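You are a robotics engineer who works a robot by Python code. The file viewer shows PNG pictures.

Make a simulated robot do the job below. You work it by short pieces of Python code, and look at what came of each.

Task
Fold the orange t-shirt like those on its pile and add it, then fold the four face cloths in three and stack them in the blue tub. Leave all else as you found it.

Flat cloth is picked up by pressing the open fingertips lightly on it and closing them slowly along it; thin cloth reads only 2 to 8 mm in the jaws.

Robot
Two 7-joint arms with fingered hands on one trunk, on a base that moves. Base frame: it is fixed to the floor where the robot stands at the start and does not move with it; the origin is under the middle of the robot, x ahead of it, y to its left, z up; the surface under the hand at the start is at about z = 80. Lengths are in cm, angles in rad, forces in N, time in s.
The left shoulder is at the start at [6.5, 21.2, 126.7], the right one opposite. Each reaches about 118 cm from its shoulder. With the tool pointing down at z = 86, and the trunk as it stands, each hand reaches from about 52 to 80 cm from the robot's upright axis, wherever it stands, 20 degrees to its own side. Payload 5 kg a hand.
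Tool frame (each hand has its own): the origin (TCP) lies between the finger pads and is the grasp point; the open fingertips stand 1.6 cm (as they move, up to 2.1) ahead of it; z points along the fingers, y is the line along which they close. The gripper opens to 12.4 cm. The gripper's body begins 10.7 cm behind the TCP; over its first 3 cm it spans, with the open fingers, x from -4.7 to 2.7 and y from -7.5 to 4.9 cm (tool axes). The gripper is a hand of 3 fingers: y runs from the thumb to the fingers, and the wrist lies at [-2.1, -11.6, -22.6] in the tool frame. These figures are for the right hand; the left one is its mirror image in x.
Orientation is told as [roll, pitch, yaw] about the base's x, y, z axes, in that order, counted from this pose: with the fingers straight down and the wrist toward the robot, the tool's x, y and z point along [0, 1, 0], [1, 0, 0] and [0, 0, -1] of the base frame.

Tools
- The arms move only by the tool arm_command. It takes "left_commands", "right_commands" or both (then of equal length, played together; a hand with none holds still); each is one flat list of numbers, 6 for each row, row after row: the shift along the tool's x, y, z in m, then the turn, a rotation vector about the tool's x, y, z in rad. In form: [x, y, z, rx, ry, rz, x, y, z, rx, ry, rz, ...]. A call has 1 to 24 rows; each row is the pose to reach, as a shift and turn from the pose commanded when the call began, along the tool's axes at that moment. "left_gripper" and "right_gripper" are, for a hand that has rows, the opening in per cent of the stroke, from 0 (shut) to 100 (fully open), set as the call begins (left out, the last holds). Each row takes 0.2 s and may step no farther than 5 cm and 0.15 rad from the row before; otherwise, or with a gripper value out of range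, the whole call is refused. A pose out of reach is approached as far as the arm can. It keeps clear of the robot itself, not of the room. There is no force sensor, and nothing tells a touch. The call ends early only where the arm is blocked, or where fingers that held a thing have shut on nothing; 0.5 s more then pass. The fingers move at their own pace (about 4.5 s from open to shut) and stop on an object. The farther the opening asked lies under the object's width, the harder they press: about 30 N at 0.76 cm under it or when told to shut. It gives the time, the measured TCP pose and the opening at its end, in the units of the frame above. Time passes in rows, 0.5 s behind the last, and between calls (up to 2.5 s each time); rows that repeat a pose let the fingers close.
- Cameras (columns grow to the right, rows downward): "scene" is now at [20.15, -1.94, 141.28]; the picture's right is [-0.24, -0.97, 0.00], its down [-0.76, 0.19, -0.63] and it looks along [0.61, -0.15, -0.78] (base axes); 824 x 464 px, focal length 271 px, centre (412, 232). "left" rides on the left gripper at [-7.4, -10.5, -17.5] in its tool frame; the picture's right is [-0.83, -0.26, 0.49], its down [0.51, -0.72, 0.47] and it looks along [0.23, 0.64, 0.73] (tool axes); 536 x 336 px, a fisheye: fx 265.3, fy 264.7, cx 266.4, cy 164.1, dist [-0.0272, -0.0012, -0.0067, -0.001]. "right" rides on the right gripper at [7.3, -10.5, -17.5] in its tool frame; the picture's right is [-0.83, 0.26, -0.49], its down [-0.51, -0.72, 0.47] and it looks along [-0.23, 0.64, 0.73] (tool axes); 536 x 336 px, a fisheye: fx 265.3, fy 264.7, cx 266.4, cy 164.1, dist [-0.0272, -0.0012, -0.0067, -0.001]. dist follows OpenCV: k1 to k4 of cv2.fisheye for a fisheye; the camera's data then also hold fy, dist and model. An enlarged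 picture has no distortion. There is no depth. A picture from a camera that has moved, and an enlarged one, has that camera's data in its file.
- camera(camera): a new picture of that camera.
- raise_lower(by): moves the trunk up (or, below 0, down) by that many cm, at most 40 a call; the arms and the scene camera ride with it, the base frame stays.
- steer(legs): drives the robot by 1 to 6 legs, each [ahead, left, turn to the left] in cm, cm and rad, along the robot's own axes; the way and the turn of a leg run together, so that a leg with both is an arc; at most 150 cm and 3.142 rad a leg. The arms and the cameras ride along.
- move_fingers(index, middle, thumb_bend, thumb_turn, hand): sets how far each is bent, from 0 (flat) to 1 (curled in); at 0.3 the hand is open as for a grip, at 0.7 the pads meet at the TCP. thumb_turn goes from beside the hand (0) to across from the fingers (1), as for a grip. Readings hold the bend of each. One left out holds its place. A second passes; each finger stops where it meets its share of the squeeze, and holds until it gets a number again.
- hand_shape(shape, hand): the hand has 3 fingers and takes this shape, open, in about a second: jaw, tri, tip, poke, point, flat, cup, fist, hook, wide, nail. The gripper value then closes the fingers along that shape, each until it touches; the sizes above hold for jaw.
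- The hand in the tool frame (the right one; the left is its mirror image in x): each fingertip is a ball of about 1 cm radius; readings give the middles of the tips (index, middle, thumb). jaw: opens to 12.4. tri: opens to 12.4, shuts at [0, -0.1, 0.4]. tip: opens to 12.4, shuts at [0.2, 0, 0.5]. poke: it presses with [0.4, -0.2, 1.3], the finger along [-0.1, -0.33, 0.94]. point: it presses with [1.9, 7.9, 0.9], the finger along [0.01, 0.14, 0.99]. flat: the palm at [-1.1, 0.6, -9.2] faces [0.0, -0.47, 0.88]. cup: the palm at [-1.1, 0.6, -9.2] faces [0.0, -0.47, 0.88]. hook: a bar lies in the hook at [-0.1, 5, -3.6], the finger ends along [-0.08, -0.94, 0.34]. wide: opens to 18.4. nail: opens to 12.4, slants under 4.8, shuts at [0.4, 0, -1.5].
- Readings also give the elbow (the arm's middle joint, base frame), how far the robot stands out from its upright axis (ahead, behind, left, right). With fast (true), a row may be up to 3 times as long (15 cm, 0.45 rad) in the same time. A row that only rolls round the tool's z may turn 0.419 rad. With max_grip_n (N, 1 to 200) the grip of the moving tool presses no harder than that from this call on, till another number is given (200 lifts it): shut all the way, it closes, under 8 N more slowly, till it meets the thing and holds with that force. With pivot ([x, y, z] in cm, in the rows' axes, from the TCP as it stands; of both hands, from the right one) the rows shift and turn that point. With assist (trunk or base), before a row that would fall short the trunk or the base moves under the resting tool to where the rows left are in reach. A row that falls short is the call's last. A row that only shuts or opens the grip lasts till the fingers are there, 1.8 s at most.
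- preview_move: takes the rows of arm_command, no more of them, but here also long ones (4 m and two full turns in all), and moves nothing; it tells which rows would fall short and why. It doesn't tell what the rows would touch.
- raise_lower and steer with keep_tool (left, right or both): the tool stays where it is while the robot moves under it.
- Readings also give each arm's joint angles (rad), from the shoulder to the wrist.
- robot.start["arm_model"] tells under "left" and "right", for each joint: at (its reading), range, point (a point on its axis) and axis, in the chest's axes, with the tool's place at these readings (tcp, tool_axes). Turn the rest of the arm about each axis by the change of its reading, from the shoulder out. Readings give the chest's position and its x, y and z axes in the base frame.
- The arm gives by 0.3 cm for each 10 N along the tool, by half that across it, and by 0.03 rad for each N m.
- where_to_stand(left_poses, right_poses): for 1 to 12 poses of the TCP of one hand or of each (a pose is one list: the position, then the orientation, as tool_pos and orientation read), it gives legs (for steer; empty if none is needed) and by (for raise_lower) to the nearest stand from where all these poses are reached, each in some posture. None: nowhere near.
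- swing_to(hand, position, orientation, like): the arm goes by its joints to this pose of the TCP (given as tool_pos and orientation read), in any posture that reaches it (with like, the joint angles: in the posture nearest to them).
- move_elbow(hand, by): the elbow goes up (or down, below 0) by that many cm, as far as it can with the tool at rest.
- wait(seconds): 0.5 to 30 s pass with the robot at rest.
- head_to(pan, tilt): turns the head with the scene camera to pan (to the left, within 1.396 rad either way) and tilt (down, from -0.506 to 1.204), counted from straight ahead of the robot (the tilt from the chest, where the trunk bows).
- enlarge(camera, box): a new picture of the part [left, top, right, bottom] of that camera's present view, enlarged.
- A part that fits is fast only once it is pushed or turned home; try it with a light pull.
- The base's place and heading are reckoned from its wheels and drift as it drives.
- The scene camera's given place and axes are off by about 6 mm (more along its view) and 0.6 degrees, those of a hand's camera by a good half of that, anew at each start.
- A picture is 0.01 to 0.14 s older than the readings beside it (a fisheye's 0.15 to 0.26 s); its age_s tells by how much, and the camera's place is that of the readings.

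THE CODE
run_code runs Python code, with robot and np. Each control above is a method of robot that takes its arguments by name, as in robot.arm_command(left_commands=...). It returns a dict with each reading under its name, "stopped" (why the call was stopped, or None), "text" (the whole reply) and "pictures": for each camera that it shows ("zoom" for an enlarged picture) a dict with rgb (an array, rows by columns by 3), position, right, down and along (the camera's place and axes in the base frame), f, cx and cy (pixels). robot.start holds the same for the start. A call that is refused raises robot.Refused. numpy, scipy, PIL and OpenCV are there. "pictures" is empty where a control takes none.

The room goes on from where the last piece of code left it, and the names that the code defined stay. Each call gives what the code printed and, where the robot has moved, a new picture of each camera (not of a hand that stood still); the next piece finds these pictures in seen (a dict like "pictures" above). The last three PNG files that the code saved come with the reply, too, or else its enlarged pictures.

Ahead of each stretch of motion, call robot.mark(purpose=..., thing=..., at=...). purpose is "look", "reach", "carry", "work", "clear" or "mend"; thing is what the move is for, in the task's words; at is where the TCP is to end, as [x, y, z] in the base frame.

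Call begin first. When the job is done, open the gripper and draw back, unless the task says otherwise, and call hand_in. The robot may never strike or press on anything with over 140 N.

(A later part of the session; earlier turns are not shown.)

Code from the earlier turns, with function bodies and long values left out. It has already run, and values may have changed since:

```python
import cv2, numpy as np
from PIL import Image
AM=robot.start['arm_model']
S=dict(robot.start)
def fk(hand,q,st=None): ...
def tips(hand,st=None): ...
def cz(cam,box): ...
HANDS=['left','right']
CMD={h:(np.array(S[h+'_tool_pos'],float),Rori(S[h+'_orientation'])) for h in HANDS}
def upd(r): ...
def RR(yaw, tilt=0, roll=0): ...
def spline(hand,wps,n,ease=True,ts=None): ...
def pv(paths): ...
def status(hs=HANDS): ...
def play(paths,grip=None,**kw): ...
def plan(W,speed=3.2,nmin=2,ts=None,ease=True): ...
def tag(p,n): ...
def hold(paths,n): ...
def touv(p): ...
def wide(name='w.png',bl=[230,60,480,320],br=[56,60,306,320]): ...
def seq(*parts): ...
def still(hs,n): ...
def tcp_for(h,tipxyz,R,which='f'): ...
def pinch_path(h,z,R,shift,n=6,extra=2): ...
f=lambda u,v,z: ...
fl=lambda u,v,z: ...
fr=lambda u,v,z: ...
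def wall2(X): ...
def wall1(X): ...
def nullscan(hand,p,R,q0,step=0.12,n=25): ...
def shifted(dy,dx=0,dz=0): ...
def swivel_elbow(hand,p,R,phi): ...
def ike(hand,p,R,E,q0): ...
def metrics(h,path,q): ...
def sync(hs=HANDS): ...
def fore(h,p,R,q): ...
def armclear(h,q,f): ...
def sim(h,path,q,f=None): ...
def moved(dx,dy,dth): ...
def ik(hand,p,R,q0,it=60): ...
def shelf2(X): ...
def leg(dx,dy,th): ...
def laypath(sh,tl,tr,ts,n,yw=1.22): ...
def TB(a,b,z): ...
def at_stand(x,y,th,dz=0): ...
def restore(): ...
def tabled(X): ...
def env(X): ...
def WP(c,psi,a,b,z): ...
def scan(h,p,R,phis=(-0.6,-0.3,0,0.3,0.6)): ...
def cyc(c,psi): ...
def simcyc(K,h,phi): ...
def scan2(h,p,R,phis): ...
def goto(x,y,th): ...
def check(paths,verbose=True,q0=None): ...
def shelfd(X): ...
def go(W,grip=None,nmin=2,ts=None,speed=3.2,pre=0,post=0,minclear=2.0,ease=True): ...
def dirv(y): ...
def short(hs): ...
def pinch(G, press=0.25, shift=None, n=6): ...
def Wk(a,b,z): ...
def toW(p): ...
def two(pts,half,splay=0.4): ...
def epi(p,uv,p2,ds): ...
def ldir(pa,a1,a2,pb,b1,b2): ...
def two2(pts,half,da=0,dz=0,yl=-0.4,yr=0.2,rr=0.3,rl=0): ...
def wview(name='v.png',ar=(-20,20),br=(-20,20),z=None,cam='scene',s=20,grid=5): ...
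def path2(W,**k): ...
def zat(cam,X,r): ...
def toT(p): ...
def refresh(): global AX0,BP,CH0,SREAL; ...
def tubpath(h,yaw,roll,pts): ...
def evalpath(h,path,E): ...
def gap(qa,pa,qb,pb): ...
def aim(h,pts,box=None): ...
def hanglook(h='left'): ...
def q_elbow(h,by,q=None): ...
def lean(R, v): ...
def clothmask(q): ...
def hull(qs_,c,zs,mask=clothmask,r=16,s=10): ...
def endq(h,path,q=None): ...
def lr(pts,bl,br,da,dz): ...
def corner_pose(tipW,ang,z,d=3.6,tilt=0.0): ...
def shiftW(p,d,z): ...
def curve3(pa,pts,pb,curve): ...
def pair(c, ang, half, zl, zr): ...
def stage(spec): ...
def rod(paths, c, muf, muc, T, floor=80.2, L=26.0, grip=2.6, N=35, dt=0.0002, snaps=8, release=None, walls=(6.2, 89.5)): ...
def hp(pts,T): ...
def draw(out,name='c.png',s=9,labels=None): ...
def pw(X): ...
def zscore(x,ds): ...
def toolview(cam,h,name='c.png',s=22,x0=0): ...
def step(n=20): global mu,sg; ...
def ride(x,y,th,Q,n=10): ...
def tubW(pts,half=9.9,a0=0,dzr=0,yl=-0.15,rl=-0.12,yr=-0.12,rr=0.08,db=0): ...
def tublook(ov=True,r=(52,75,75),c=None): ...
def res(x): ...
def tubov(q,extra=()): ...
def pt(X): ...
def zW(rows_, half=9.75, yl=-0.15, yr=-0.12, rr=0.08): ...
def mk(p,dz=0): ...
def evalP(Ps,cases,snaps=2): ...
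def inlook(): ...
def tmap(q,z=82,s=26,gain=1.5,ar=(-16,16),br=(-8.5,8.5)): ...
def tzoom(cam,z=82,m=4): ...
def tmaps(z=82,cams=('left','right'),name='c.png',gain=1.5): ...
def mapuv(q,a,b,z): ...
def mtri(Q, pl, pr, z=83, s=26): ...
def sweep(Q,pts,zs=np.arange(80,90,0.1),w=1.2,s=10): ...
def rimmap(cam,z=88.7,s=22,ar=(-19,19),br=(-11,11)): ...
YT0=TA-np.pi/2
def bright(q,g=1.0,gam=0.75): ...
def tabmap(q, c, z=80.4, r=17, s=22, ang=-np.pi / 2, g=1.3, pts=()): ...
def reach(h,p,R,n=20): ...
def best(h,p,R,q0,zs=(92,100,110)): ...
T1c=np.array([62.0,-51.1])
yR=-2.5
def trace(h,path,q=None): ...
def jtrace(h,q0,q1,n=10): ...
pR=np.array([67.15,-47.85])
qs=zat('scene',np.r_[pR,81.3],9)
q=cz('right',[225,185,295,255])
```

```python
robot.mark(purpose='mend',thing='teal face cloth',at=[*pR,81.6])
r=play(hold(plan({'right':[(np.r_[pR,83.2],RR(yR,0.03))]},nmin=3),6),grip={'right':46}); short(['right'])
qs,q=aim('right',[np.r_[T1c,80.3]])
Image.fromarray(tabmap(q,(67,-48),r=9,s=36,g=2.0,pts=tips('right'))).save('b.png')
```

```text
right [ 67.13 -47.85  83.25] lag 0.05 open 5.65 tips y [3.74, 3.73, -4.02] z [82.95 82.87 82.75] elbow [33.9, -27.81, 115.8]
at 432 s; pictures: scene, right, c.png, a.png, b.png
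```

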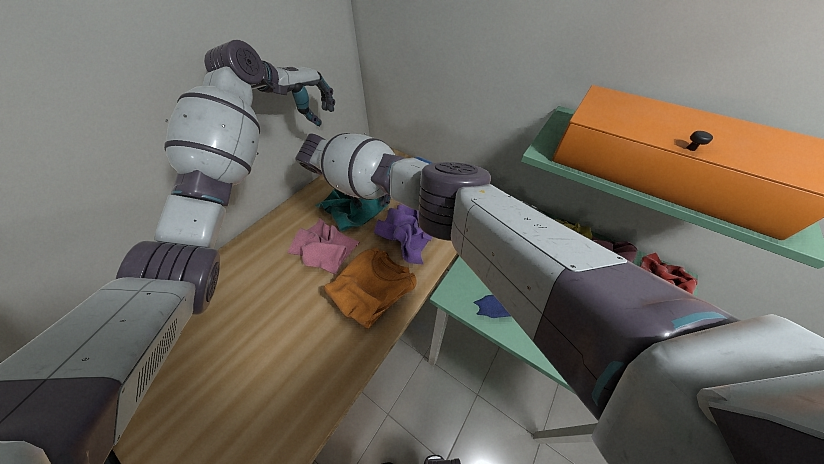

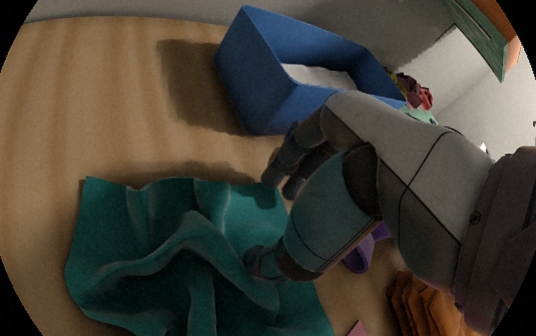

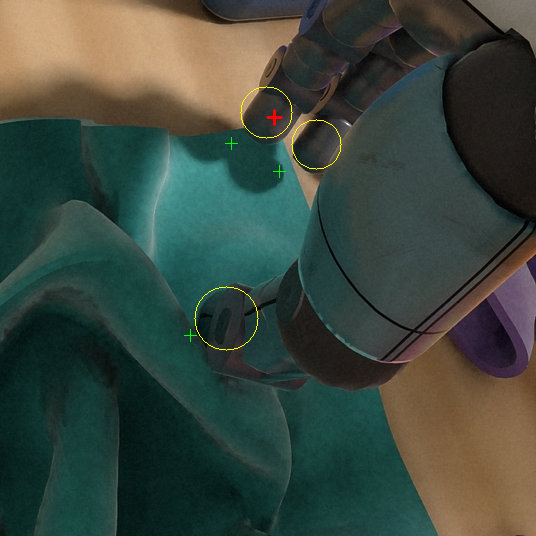

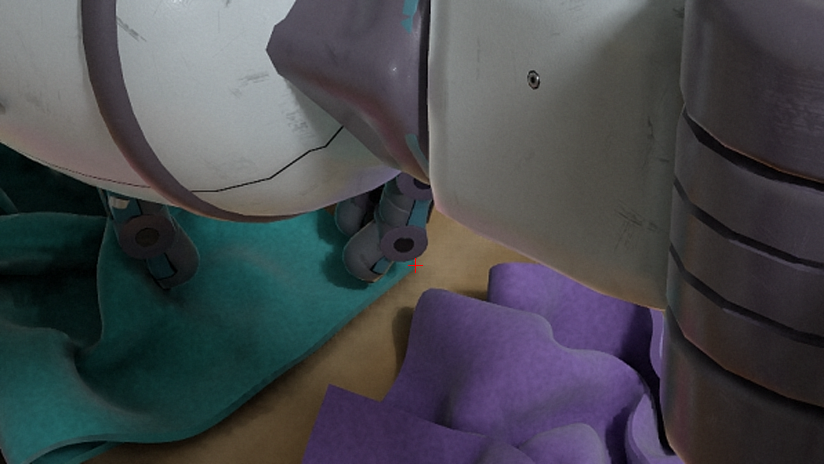

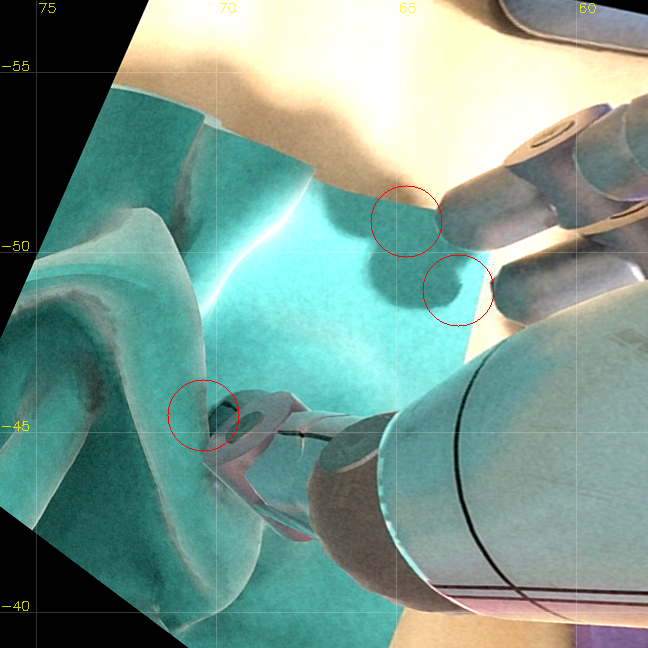

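```python
pR=np.array([67.35,-47.7])
r=play(plan({'right':[(np.r_[pR,81.72],RR(yR,0.025))]},nmin=2)); short(['right'])
r=play({'right':pinch_path('right',81.72,RR(yR,0.025),-2.3*dirv(yR),n=9,extra=2)},grip={'right':0}); short(['right'])
q=cz('right',[190,130,350,290]); Image.fromarray(bright(q,1.8)).save('c.png')
qs=zat('scene',np.array(S['right_tool_pos'])-[0,0,1],12); Image.fromarray(bright(qs,1.6)).save('a.png')
```

```text
right [ 67.31 -47.65  82.11] lag 0.39 open 5.65 tips y [3.74, 3.73, -3.86] z [81.79 81.71 81.64] elbow [34.48, -26.89, 115.39]
right [ 69.2  -46.32  82.18] lag 0.46 open 0.0 tips y [1.14, 0.52, -1.47] z [81.72 81.52 81.68] elbow [36.59, -24.89, 115.7]
at 435 s; pictures: scene, right, c.png, a.png
```

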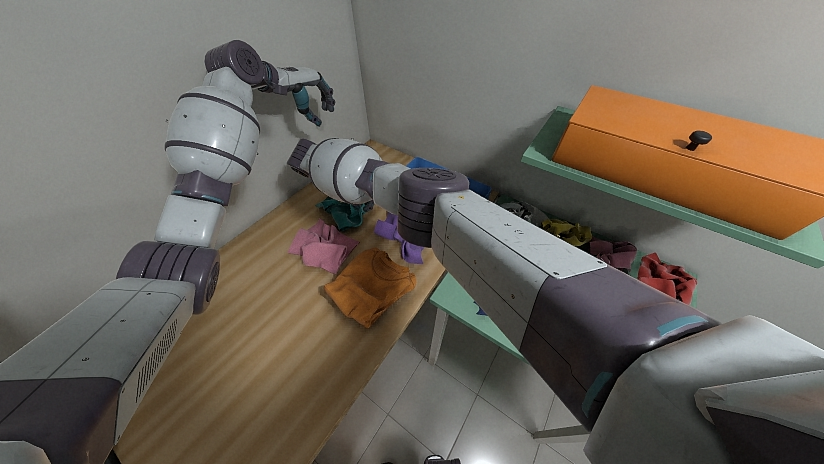

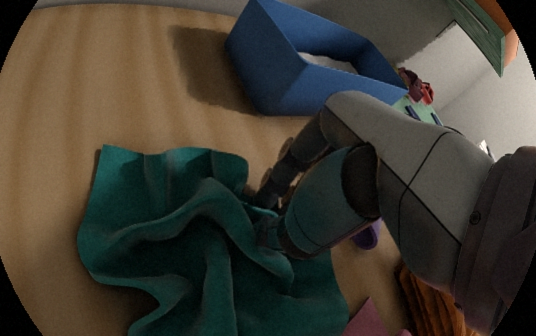

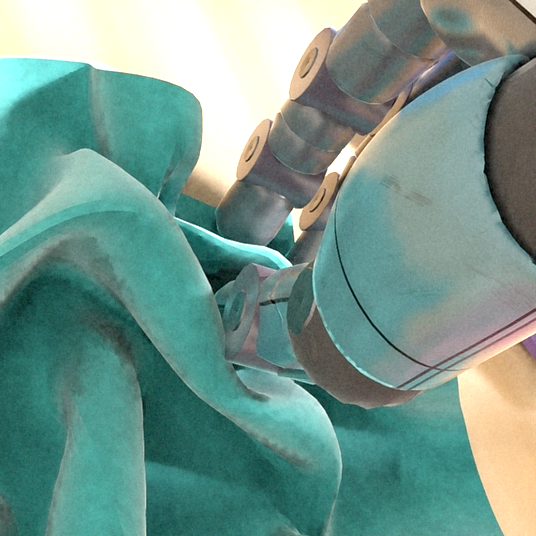

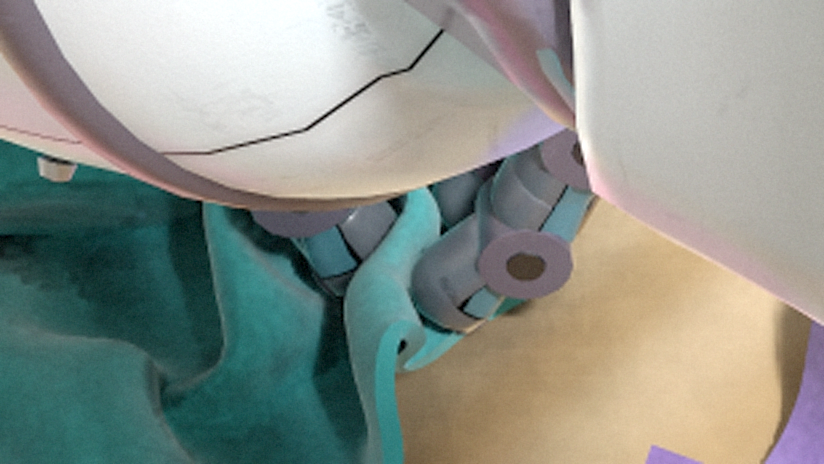

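```python
yL=-1.65
W={'right':[([68,-46.5,85],RR(-2.2,0.05)),([65,-47,87],RR(-1.6,0.1)),([62.5,-47.5,88],RR(-1.25,0.1,0.05))],
   'left':[([82.5,-52.7,106],RR(-1.6,0.28,-0.05)),([81,-53,97],RR(yL,0.15,-0.03)),([79,-53,87],RR(yL,0.03))]}
pp=plan(W,ts=[1,2,3],nmin=12); check(pp); print(pv(pp))
```

```text
right err 0.001 shL 48.3 shR 1.2 tab 16.8 wall 12.4 q [ 1.56  0.43 -1.69  1.58  0.52 -1.28  1.67] elbow [ 12.45 -40.32 120.23]
left err 0.001 shL 13.3 shR 48.9 tab 18.6 wall 3.9 q [ 1.15  0.23 -0.5   0.99  0.79 -1.1  -0.42] elbow [ 67.32   0.66 105.63]
arm gap 3.3
every row is in reach
at 435 s; pictures: scene
```

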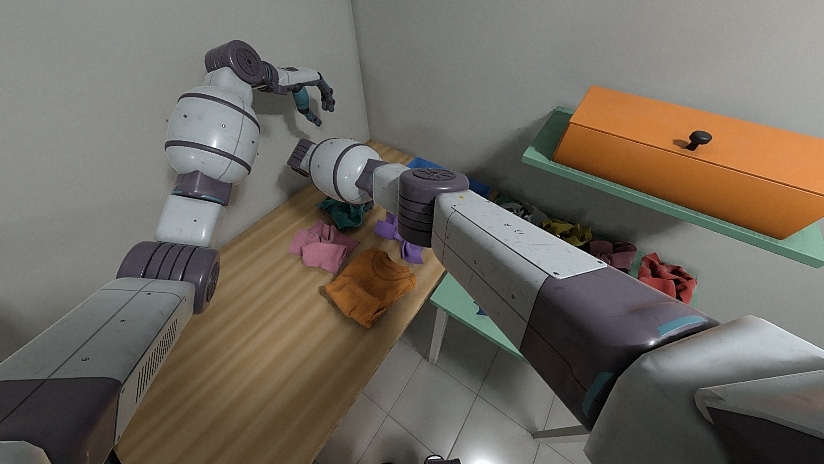

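```python
P1=plan({'right':[([68.5,-46.3,84.5],RR(-2.3,0.06)),([67,-46.5,86],RR(-1.9,0.12))]},nmin=5)
q1=trace('right',P1['right'])
q2=q_elbow('right',-24,q1); print(q2,fk('right',q2)[2][3],armclear('right',q2,tabled),[round(armclear('right',q_elbow('right',-k,q1),shelf2),1) for k in (4,8,12,16)])
sv=CMD['right']; CMD['right']=P1['right'][-1]
q3=trace('right',spline('right',[([62.5,-47.5,88],RR(-1.25,0.1,0.05))],6),q2); CMD['right']=sv
```

```text
[ 69. -46.  83.] e 0.00 [ 1.45 -0.15 -1.48  0.66  0.68 -1.8   2.27] [ 35. -26. 116.] shR 18.0 tab 17.4
[ 69. -46.  84.] e 0.00 [ 1.46 -0.09 -1.5   0.8   0.67 -1.82  2.23] [ 33. -28. 116.] shR 15.4 tab 18.6
[ 68. -46.  85.] e 0.00 [ 1.47 -0.02 -1.54  0.94  0.65 -1.8   2.17] [ 31. -30. 116.] shR 12.5 tab 19.2
[ 68. -46.  86.] e 0.00 [ 1.48  0.04 -1.57  1.07  0.62 -1.77  2.11] [ 29. -32. 116.] shR 10.2 tab 19.5
[ 67. -46.  86.] e 0.00 [ 1.49  0.08 -1.6   1.14  0.6  -1.74  2.06] [ 27. -33. 117.] shR 8.8 tab 19.6
[ 67. -46.  86.] e 0.00 [ 1.5   0.1  -1.62  1.18  0.59 -1.72  2.03] [ 26. -34. 117.] shR 8.1 tab 19.5
[ 0.95 -0.19 -0.57  1.18 -0.56 -1.73  1.35] [ 29.4  -15.56  98.86] 11.800398155856797 [np.float64(9.3), np.float64(11.7), np.float64(15.9), np.float64(22.3)]
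[ 67. -47.  86.] e 0.00 [ 0.93 -0.16 -0.58  1.24 -0.53 -1.7   1.3 ] [ 28. -16.  98.] shR 27.7 tab 10.9
[ 66. -47.  87.] e 0.00 [ 0.9  -0.12 -0.59  1.32 -0.48 -1.66  1.2 ] [ 26. -16.  97.] shR 26.8 tab 9.5
[ 65. -47.  87.] e 0.00 [ 0.87 -0.06 -0.59  1.42 -0.39 -1.59  1.08] [ 23. -17.  96.] shR 24.2 tab 7.9
[ 64. -47.  87.] e 0.00 [ 0.84  0.01 -0.58  1.51 -0.29 -1.52  0.95] [ 20. -18.  95.] shR 21.5 tab 6.7
[ 63. -47.  88.] e 0.00 [ 0.83  0.05 -0.58  1.55 -0.2  -1.47  0.86] [ 18. -19.  94.] shR 19.6 tab 6.1
[ 62. -48.  88.] e 0.00 [ 0.82  0.08 -0.57  1.58 -0.15 -1.44  0.81] [ 17. -19.  94.] shR 18.5 tab 5.9
at 435 s; pictures: none, as the robot has not moved
```

```python
robot.mark(purpose='work',thing='teal face cloth',at=[62.5,-47.5,88])
play(P1); short(['right'])
r=robot.move_elbow(hand='right',by=-(S['right_elbow'][2]-102)); upd(r); print(r['stopped']); short(['right'])
robot.mark(purpose='reach',thing='teal face cloth',at=[79,-53,82])
W={'right':[([64.5,-47,87.3],RR(-1.5,0.1)),([62.5,-47.5,88],RR(-1.25,0.1,0.05))],
   'left':[([81.5,-53,98],RR(yL,0.18,-0.03)),([79,-53,87],RR(yL,0.03))]}
go(W,ts=[1,2],nmin=8,grip={'left':26}); short(HANDS)
ql=cz('left',[200,130,440,333]); Image.fromarray(tabmap(ql,(74,-49),r=13,s=28,g=2.0,pts=tips('left'))).save('b.png'); Image.fromarray(bright(ql,1.8)).save('c.png')
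```

```text
right [ 66.95 -46.45  86.06] lag 0.06 open 0.0 tips y [0.74, 0.29, -1.24] z [85.57 85.54 85.58] elbow [26.4, -33.99, 117.09]
None
right [ 66.97 -46.41  86.11] lag 0.11 open 0.0 tips y [0.74, 0.29, -1.24] z [85.62 85.59 85.64] elbow [26.4, -23.6, 102.4]
right err 0.001 shL 48.0 shR 13.4 tab 12.2 wall 22.0 q [ 1.02  0.29 -0.92  1.58  0.1  -1.45  1.12] elbow [ 12.07 -28.94 100.7 ]
left err 0.001 shL 13.5 shR 48.9 tab 18.6 wall 3.9 q [ 1.14  0.23 -0.5   0.99  0.78 -1.1  -0.42] elbow [ 67.39   0.7  105.56]
arm gap 3.5
left [ 78.93 -53.06  87.1 ] lag 0.10 open 3.19 tips y [2.6, 2.65, -2.66] z [86.69 86.77 86.67] elbow [67.39, 0.8, 105.41]
right [ 62.42 -47.54  88.11] lag 0.11 open 0.0 tips y [0.81, 0.29, -1.2] z [87.67 87.66 87.63] elbow [12.12, -28.99, 100.61]
at 441 s; pictures: scene, right, left, b.png, c.png
```

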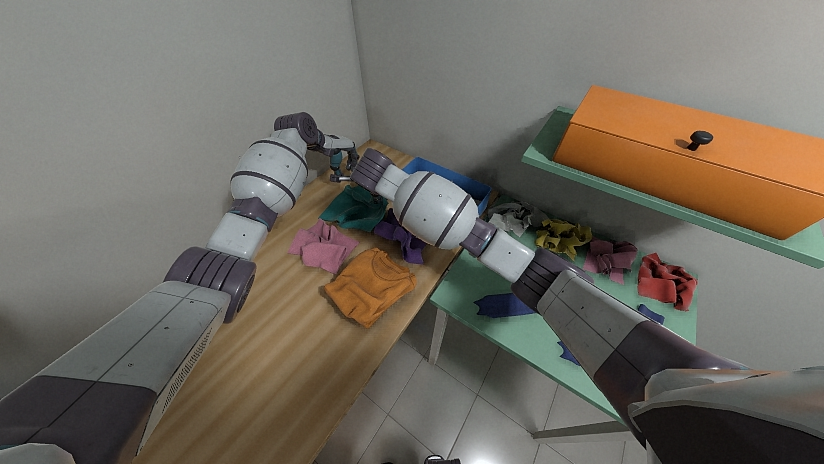

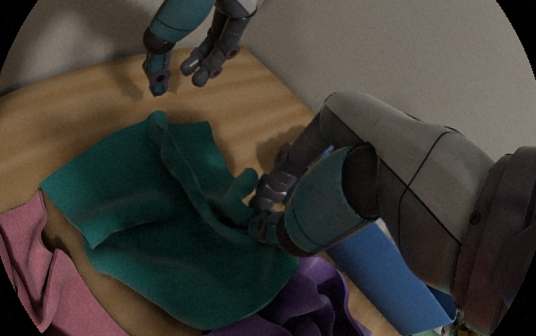

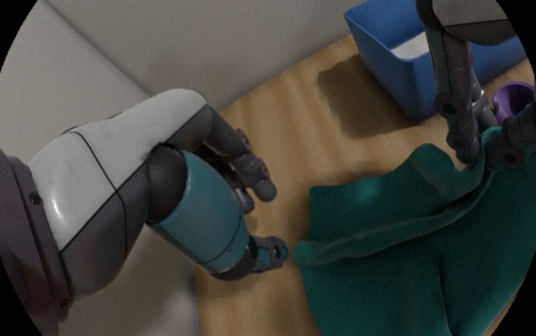

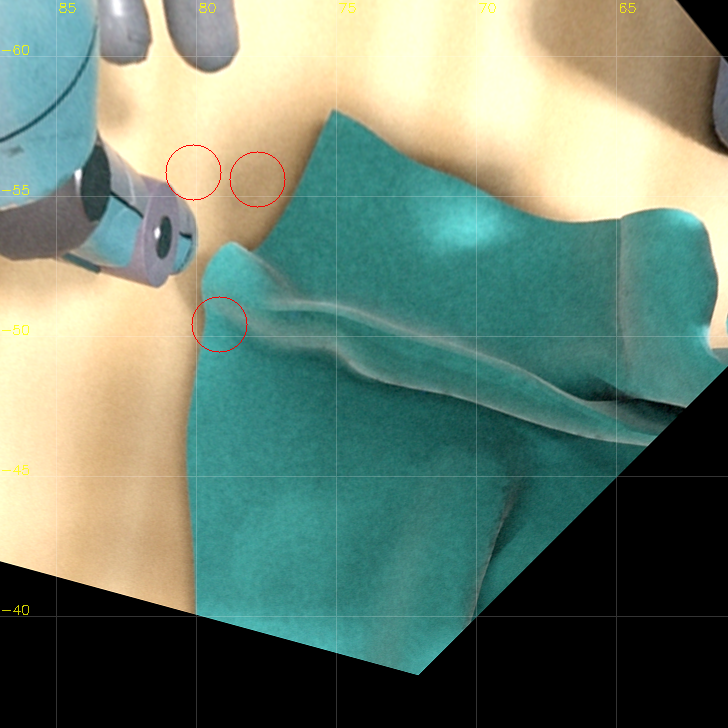

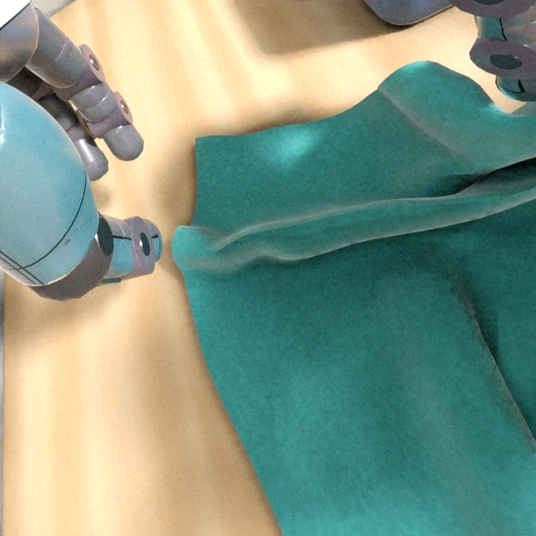

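```python
def at_fingers(h,F,R,yf):
    # TCP that puts the middle between index and middle fingertips at F
    return np.array(F,float)-R@np.array([0.35 if h=='left' else -0.35,yf,0.45])
yL=-1.8; Rl=RR(yL,-0.2); F0=np.array([74.15,-56.0])
W={'right':[([62.3,-47.5,87.5],RR(-1.25,0.1,0.3)),([62.3,-47.5,87],RR(-1.25,0.1,0.42))],
   'left':[(at_fingers('left',[*(F0+[0.8,0]),84.5],RR(-1.75,-0.12),2.62),RR(-1.75,-0.12)),(at_fingers('left',[*F0,81.1],Rl,2.62),Rl)]}
go(W,ts=[1,1.8],nmin=6); short(HANDS)
ql=cz('left',[200,130,400,310]); Image.fromarray(tabmap(ql,(74,-52),r=10,s=34,g=2.0,pts=tips('left'))).save('b.png'); Image.fromarray(bright(ql,1.8)).save('c.png')
```

```text
right err 0.000 shL 56.4 shR 11.0 tab 8.9 wall 26.9 q [ 0.88  0.38 -0.79  1.65  0.21 -1.11  1.21] elbow [  5.47 -26.67  97.4 ]
left err 0.001 shL 18.3 shR 43.3 tab 18.0 wall 7.8 q [ 1.25  0.12 -0.6   0.73  0.77 -1.19 -0.55] elbow [ 64.23  -5.25 109.02]
arm gap 3.4
left [ 74.3  -53.52  82.21] lag 0.15 open 3.19 tips y [2.47, 2.62, -2.66] z [81.15 81.3  82.41] elbow [64.17, -5.29, 109.0]
right [ 62.26 -47.49  87.09] lag 0.09 open 0.0 tips y [0.81, 0.29, -1.2] z [87.06 86.04 86.76] elbow [5.39, -26.58, 97.4]
at 443 s; pictures: scene, right, left, b.png, c.png
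```

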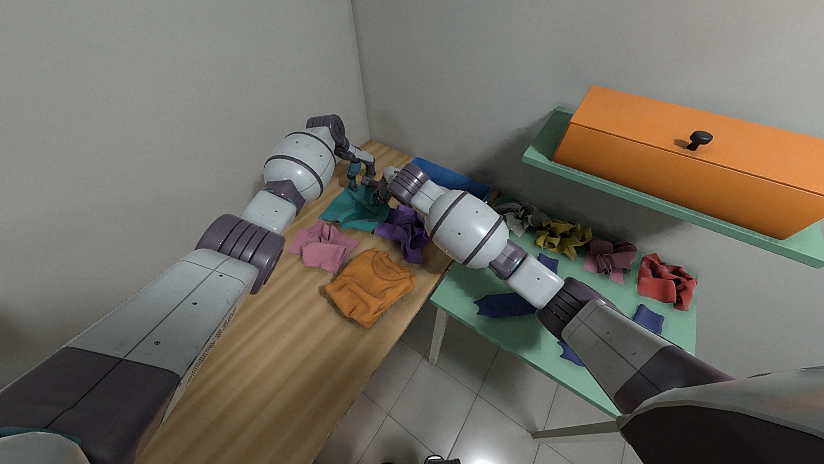

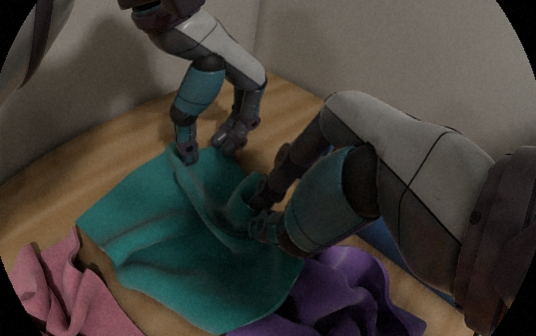

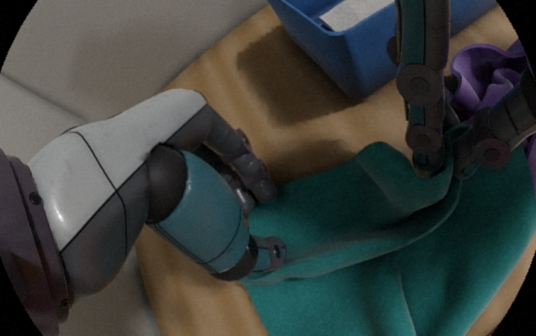

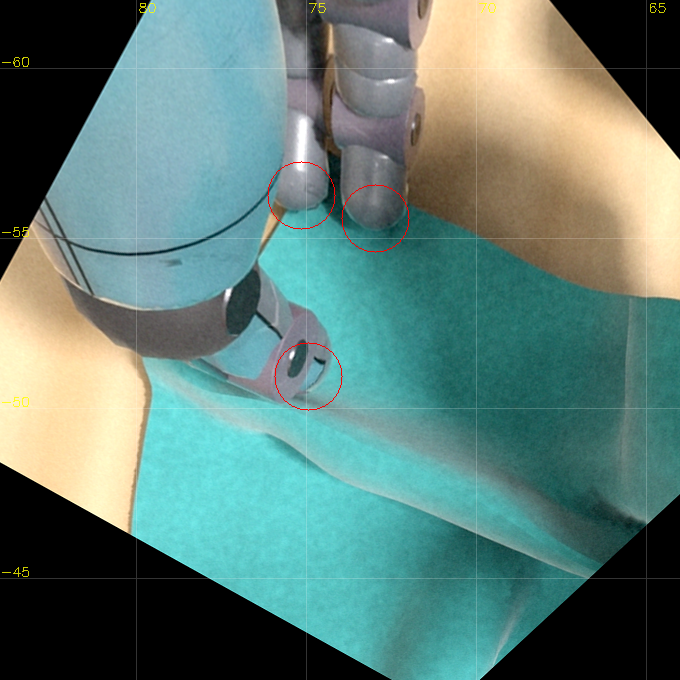

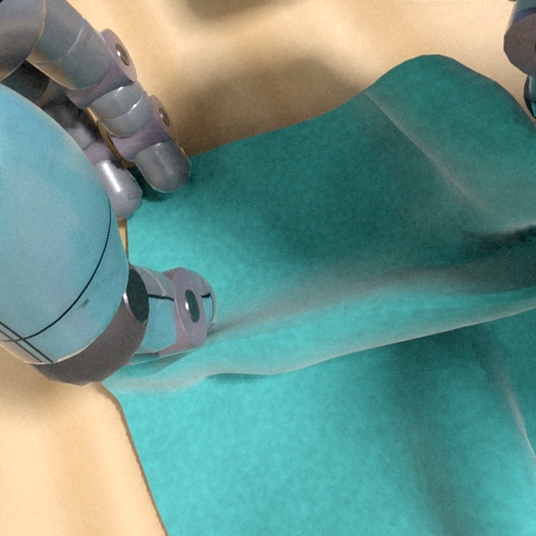

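```python
robot.mark(purpose='work',thing='teal face cloth',at=[77.3,-56.6,82])
F1=np.array([76.6,-60.0]); Rl=RR(yL,-0.16)
W={'left':[(at_fingers('left',[*F1,81.0],Rl,3.55),Rl)]}
go(W,nmin=6,grip={'left':42}); short(['left'])
ql=cz('left',[200,130,400,310]); Image.fromarray(tabmap(ql,(76,-54),r=10,s=34,g=2.0,pts=tips('left'))).save('b.png')
qr=zat('right',np.array([76,-55,82]),50); Image.fromarray(np.hstack([bright(ql,1.8),bright(qr,1.8)])).save('c.png')
```

```text
left err 0.001 shL 23.3 shR 43.3 tab 18.1 wall 6.9 q [ 1.39  0.03 -0.55  0.38  0.83 -1.06 -0.73] elbow [ 62.54 -10.12 115.11]
left [ 77.01 -56.61  82.12] lag 0.11 open 5.13 tips y [3.4, 3.5, -3.64] z [81.04 81.08 82.27] elbow [62.62, -10.0, 114.91]
at 445 s; pictures: scene, left, b.png, c.png
```

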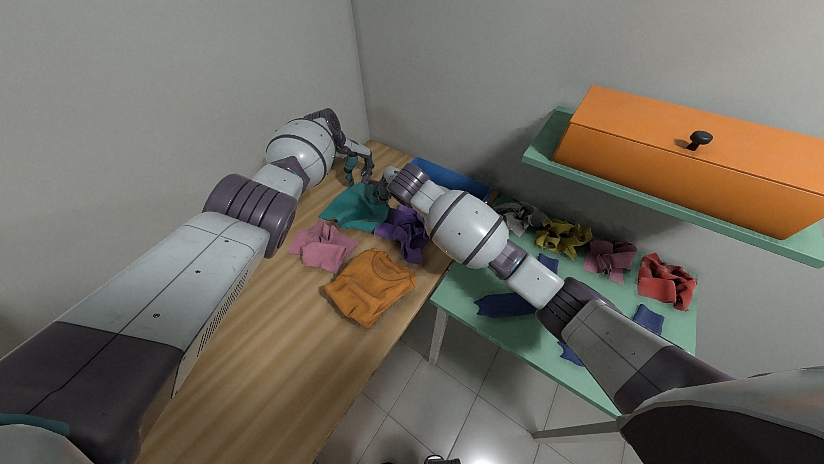

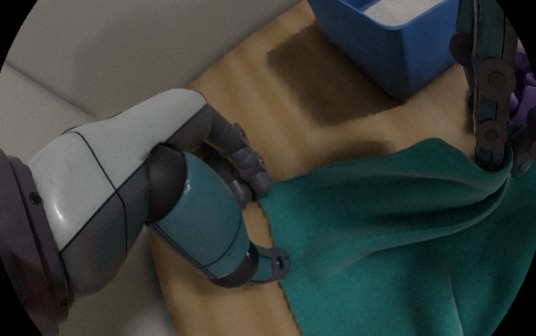

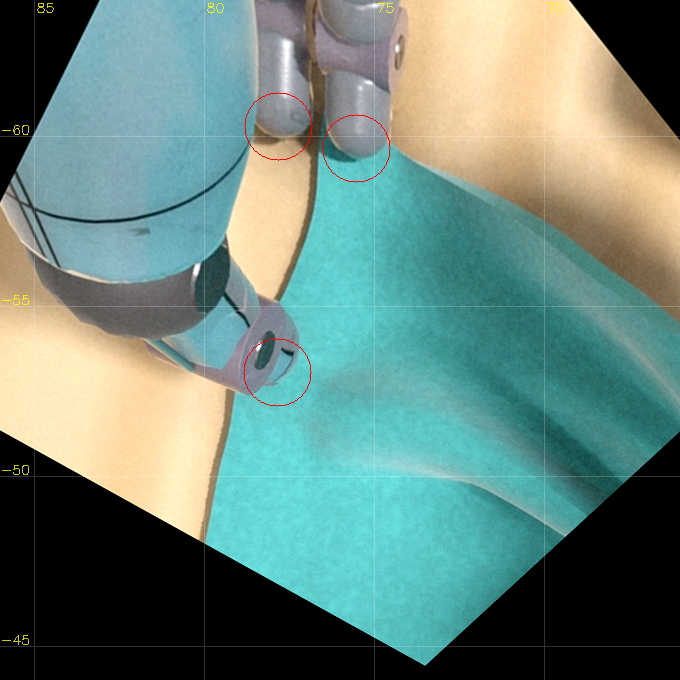

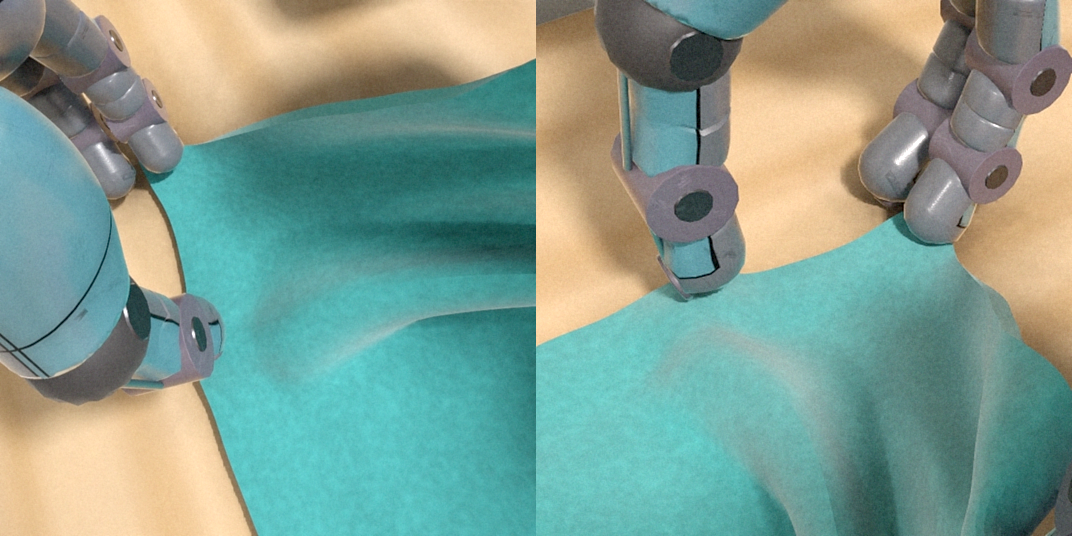

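```python
robot.mark(purpose='reach',thing='teal face cloth',at=[75,-55.7,81.4])
yL=-1.68
W={'right':[([63.2,-48.3,85.8],RR(-1.25,0.1,0.42)),([63.6,-48.8,85],RR(-1.25,0.1,0.42))],'left':[([77,-56.6,82.5],RR(-1.79,-0.13)),([75.3,-55.8,83.2],RR(yL,0.02))]}
go(W,nmin=4,ts=[1,2],grip={'left':44}); short(HANDS)
ql=cz('left',[200,130,400,310]); Image.fromarray(tabmap(ql,(75,-55),r=10,s=34,g=2.0,pts=tips('left'))).save('b.png')
qr=zat('right',np.array([75,-55,82]),50); Image.fromarray(np.hstack([bright(ql,1.8),bright(qr,1.8)])).save('c.png')
```

```text
right err 0.000 shL 62.1 shR 11.2 tab 8.9 wall 25.9 q [ 0.89  0.35 -0.79  1.57  0.2  -1.06  1.2 ] elbow [  6.87 -26.47  97.36]
left err 0.001 shL 21.0 shR 43.6 tab 16.3 wall 6.9 q [ 1.16  0.16 -0.52  0.87  0.77 -1.03 -0.46] elbow [ 64.68  -2.06 105.69]
arm gap 5.6
left [ 75.32 -55.85  83.23] lag 0.03 open 5.51 tips y [3.74, 3.67, -3.75] z [82.75 82.79 82.91] elbow [64.6, -2.02, 105.6]
right [ 63.48 -48.82  85.06] lag 0.06 open 0.0 tips y [0.81, 0.29, -1.2] z [85.03 84.01 84.73] elbow [6.79, -26.4, 97.28]
at 446 s; pictures: scene, right, left, b.png, c.png
```

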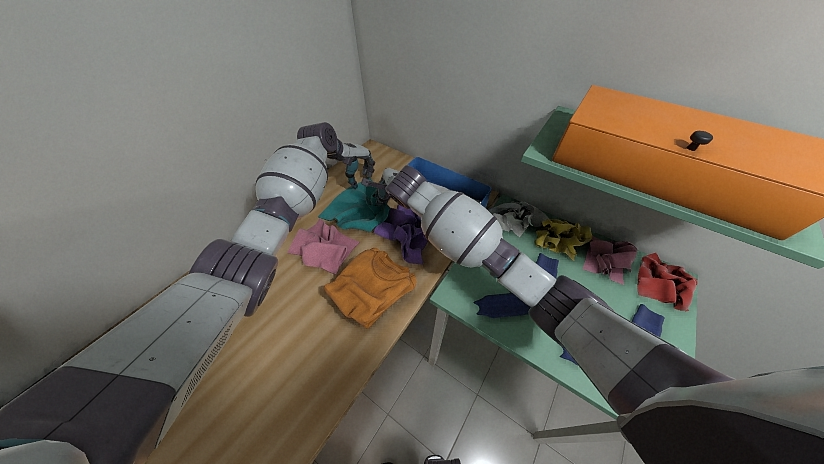

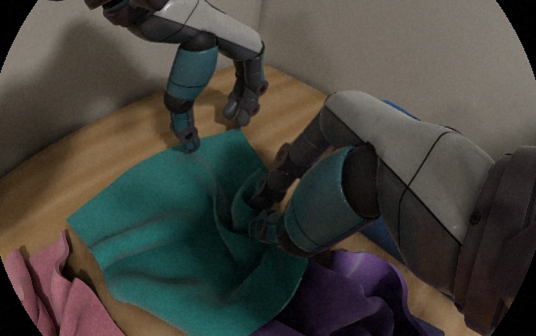

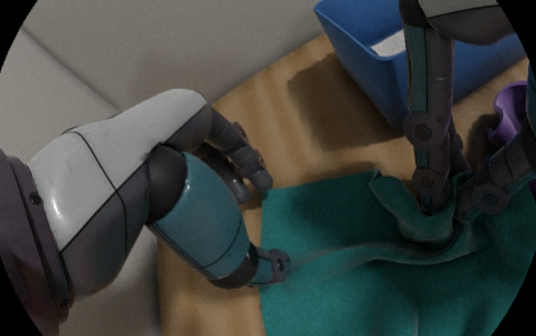

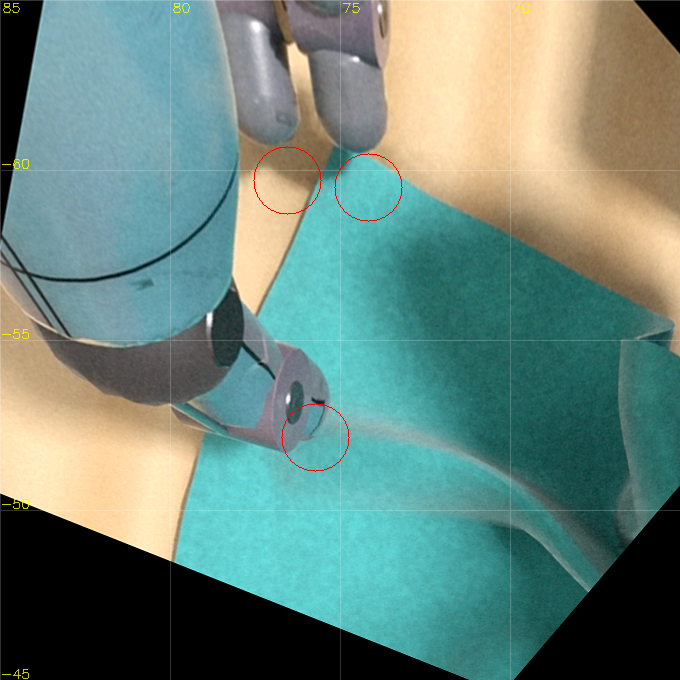

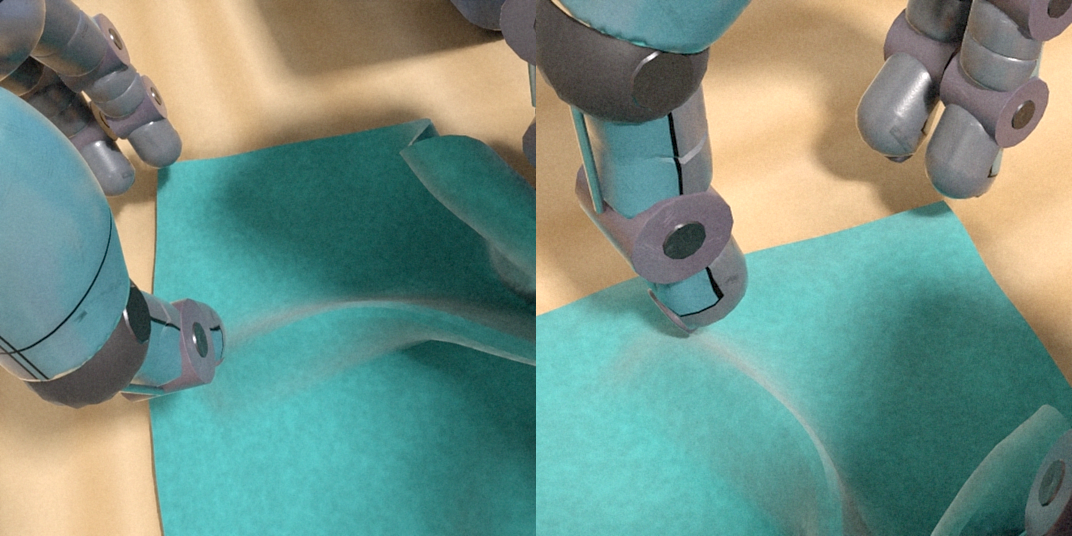

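```python
yL=-1.745; Rl=RR(yL,0.03)
pL=at_fingers('left',[74.0,-58.65,81.0],Rl,3.55); print(pL)
r=play(plan({'left':[(np.r_[pL[:2],82.6],Rl),(np.r_[pL[:2],81.3],Rl)]},nmin=4),grip={'left':41}); short(['left'])
ql=cz('left',[200,130,400,310]); Image.fromarray(tabmap(ql,(75,-55),r=10,s=30,g=2.0,pts=tips('left'))).save('b.png')
lag=S['left_tool_pos'][2]-CMD['left'][0][2]; z=81.3+(lag-0.42 if lag>0.1 else -0.35)
r=play({'left':pinch_path('left',z,Rl,-2.1*dirv(yL),n=8,extra=2)},grip={'left':0}); short(HANDS)
ql=cz('left',[200,130,360,290]); qr=zat('right',np.array(S['left_tool_pos']),40); Image.fromarray(np.hstack([bright(ql,1.8),bright(qr,1.8)])).save('c.png')
```

```text
[ 74.27 -55.08  81.34]
left [ 74.28 -55.12  81.68] lag 0.38 open 5.02 tips y [3.48, 3.45, -3.48] z [81.35 81.28 81.23] elbow [64.32, -1.39, 104.8]
left [ 74.56 -53.08  81.73] lag 0.47 open 0.0 tips y [0.67, 0.59, -1.43] z [81.19 81.24 81.33] elbow [65.11, 0.78, 103.32]
right [ 63.44 -48.73  85.1 ] lag 0.10 open 0.0 tips y [0.81, 0.29, -1.2] z [85.07 84.05 84.77] elbow [6.78, -26.38, 97.3]
at 450 s; pictures: scene, left, b.png, c.png
```

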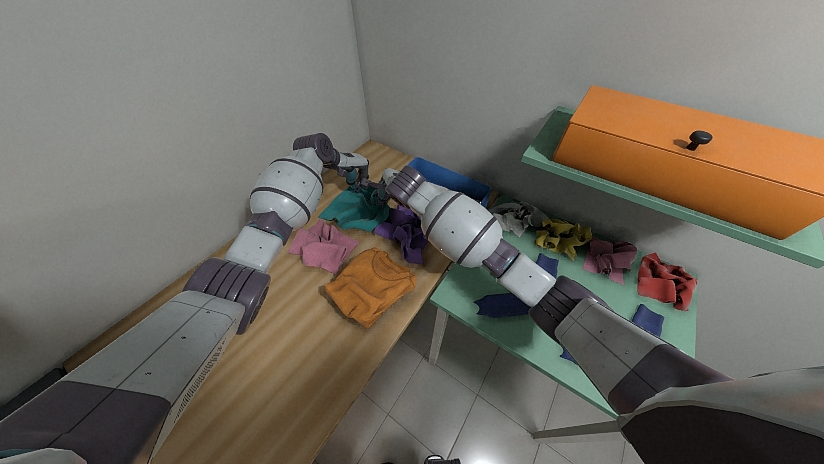

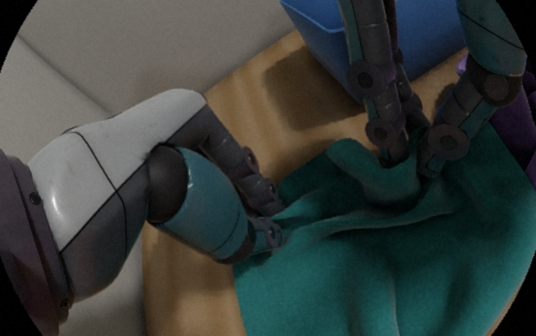

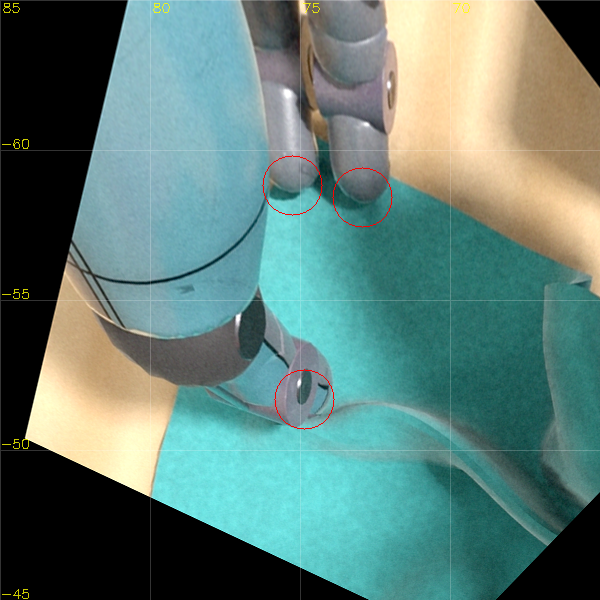

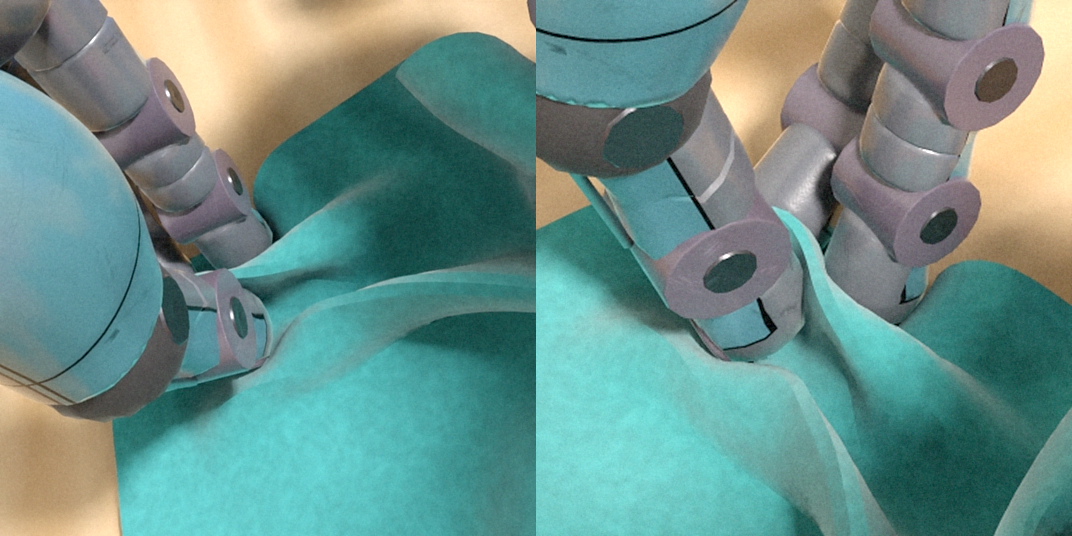

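```python
def zW2(rows_,half=7.8,yl=-0.1,yr=-0.08,rl=-0.28,rr=0.2,dzr=0.0,dbr=0.0):
    return {'left':[(TB(a+half,b,z),RR(YT0+yl,t,rl)) for a,b,z,t in rows_],'right':[(TB(a-half,b+dbr,z+dzr),RR(YT0+yr,t,rr)) for a,b,z,t in rows_]}
print(pt(np.array(S['left_tool_pos'])),pt(np.array(S['right_tool_pos'])))
W=zW2([(19,13.5,93,0.12),(17,12,105,0.25),(9,8,111,0.33),(0,4.5,112,0.35)],half=7.6,rr=0.24)
pp=plan(W,speed=3.0); check(pp); print(pv(pp)); q=trace('right',pp['right'][::2])
```

```text
[27.1 12.8 81.7] [15.4 15.3 85.1]
left err 0.001 shL 17.8 shR 27.4 tab 15.2 wall 3.5 q [ 1.17  0.07 -0.42  1.37  0.98 -1.26 -0.21] elbow [ 61.91  -4.48 106.07]
right err 0.000 shL 54.4 shR 6.0 tab 8.2 wall 19.0 q [ 0.98  0.55 -0.59  2.08 -0.08 -1.88  1.28] elbow [ -0.59 -32.4  103.63]
arm gap 2.7
every row is in reach
[ 63. -49.  85.] e 0.00 [ 0.88  0.34 -0.78  1.58  0.16 -1.11  1.23] [  7. -26.  97.] shR 12.1 tab 8.6
[ 62. -49.  86.] e 0.00 [ 0.88  0.31 -0.77  1.61  0.07 -1.23  1.31] [  8. -26.  97.] shR 12.9 tab 8.3
[ 61. -49.  88.] e 0.00 [ 0.89  0.27 -0.77  1.64 -0.04 -1.42  1.39] [ 10. -25.  97.] shR 13.9 tab 8.4
[ 59. -50.  92.] e 0.00 [ 0.94  0.21 -0.76  1.64 -0.15 -1.68  1.48] [ 14. -26.  98.] shR 15.1 tab 9.5
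[ 58. -50. 100.] e 0.00 [ 1.02  0.22 -0.76  1.72 -0.18 -1.81  1.43] [ 15. -28. 100.] shR 14.2 tab 11.8
[ 55. -52. 107.] e 0.00 [ 1.08  0.27 -0.75  1.81 -0.19 -1.89  1.37] [ 14. -30. 103.] shR 11.1 tab 14.3
[ 49. -54. 111.] e 0.00 [ 1.07  0.38 -0.7   1.94 -0.16 -1.91  1.31] [  9. -32. 104.] shR 8.4 tab 15.1
[ 44. -55. 112.] e 0.00 [ 1.03  0.46 -0.66  2.01 -0.12 -1.9   1.29] [  4. -33. 104.] shR 7.2 tab 15.1
[ 41. -55. 112.] e 0.00 [ 1.    0.52 -0.61  2.06 -0.09 -1.89  1.28] [  1. -33. 104.] shR 6.3 tab 15.1
at 450 s; pictures: scene
```

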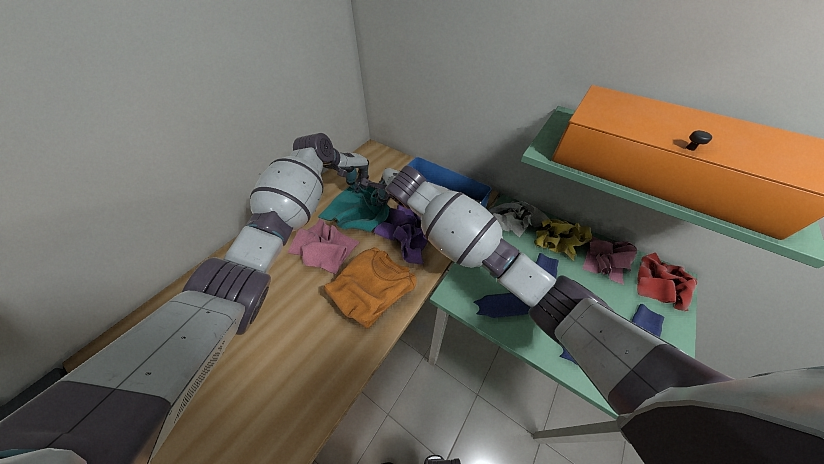

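```python
robot.mark(purpose='carry',thing='teal face cloth',at=list(TB(7.6,4.5,112)))
W=zW2([(19.5,13.5,91,0.18),(17,12,102,0.4),(11,9,110.5,0.52)],half=7.6,rr=0.26)
pp=plan(W,speed=2.8); check(pp); print(pv(pp)); q=trace('right',pp['right'][-1:],endq('right',pp['right'][:-1]))
play(pp); status()
c=(np.array(S['left_tool_pos'])+S['right_tool_pos'])/2-[0,0,9]
qs=zat('scene',c,55); Image.fromarray(bright(qs,1.3)).save('a.png')
ql=zat('left',c,105); qr=zat('right',c,105); Image.fromarray(np.hstack([bright(ql,1.8),bright(qr,1.8)])).save('c.png')
```

```text
left err 0.001 shL 17.5 shR 38.4 tab 15.1 wall 3.0 q [ 1.11  0.17 -0.28  1.32  1.18 -1.18 -0.49] elbow [ 65.25   0.   104.24]
right err 0.001 shL 52.2 shR 10.1 tab 7.8 wall 23.9 q [ 1.04  0.37 -0.81  1.94 -0.37 -1.84  1.33] elbow [  8.67 -31.29 102.48]
arm gap 3.9
every row is in reach
[ 51. -53. 110.] e 0.00 [ 1.04  0.37 -0.81  1.94 -0.37 -1.84  1.33] [  9. -31. 102.] shR 10.1 tab 14.0
left pos [65.64, -55.43, 110.53] lag [0.03 0.03 0.03] rot [ 0.  -0.1 -0.7] open 0.0 elbow [67.28, 1.1, 105.01] q [ 1.13  0.23 -0.36  1.33  1.24 -1.13 -0.46]
   tips [[-0.79, 0.6, 0.65], [1.62, 0.36, 0.43], [0.09, -1.18, 0.44]] z [110.48 109.95 109.56] bend [0.69, 0.71, 0.7, 1.0]
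right pos [50.61, -52.99, 110.52] lag [0.01 0.07 0.02] rot [ 0.6  0.1 -0.2] open 0.0 elbow [8.6, -31.5, 102.6] q [ 1.05  0.38 -0.81  1.94 -0.36 -1.84  1.33]
   tips [[0.99, 0.81, 0.57], [-1.82, 0.19, 0.53], [0.23, -1.13, 0.25]] z [110.66 109.76 109.8 ] bend [0.69, 0.71, 0.7, 1.0]
at 454 s; pictures: scene, right, left, a.png, c.png
```

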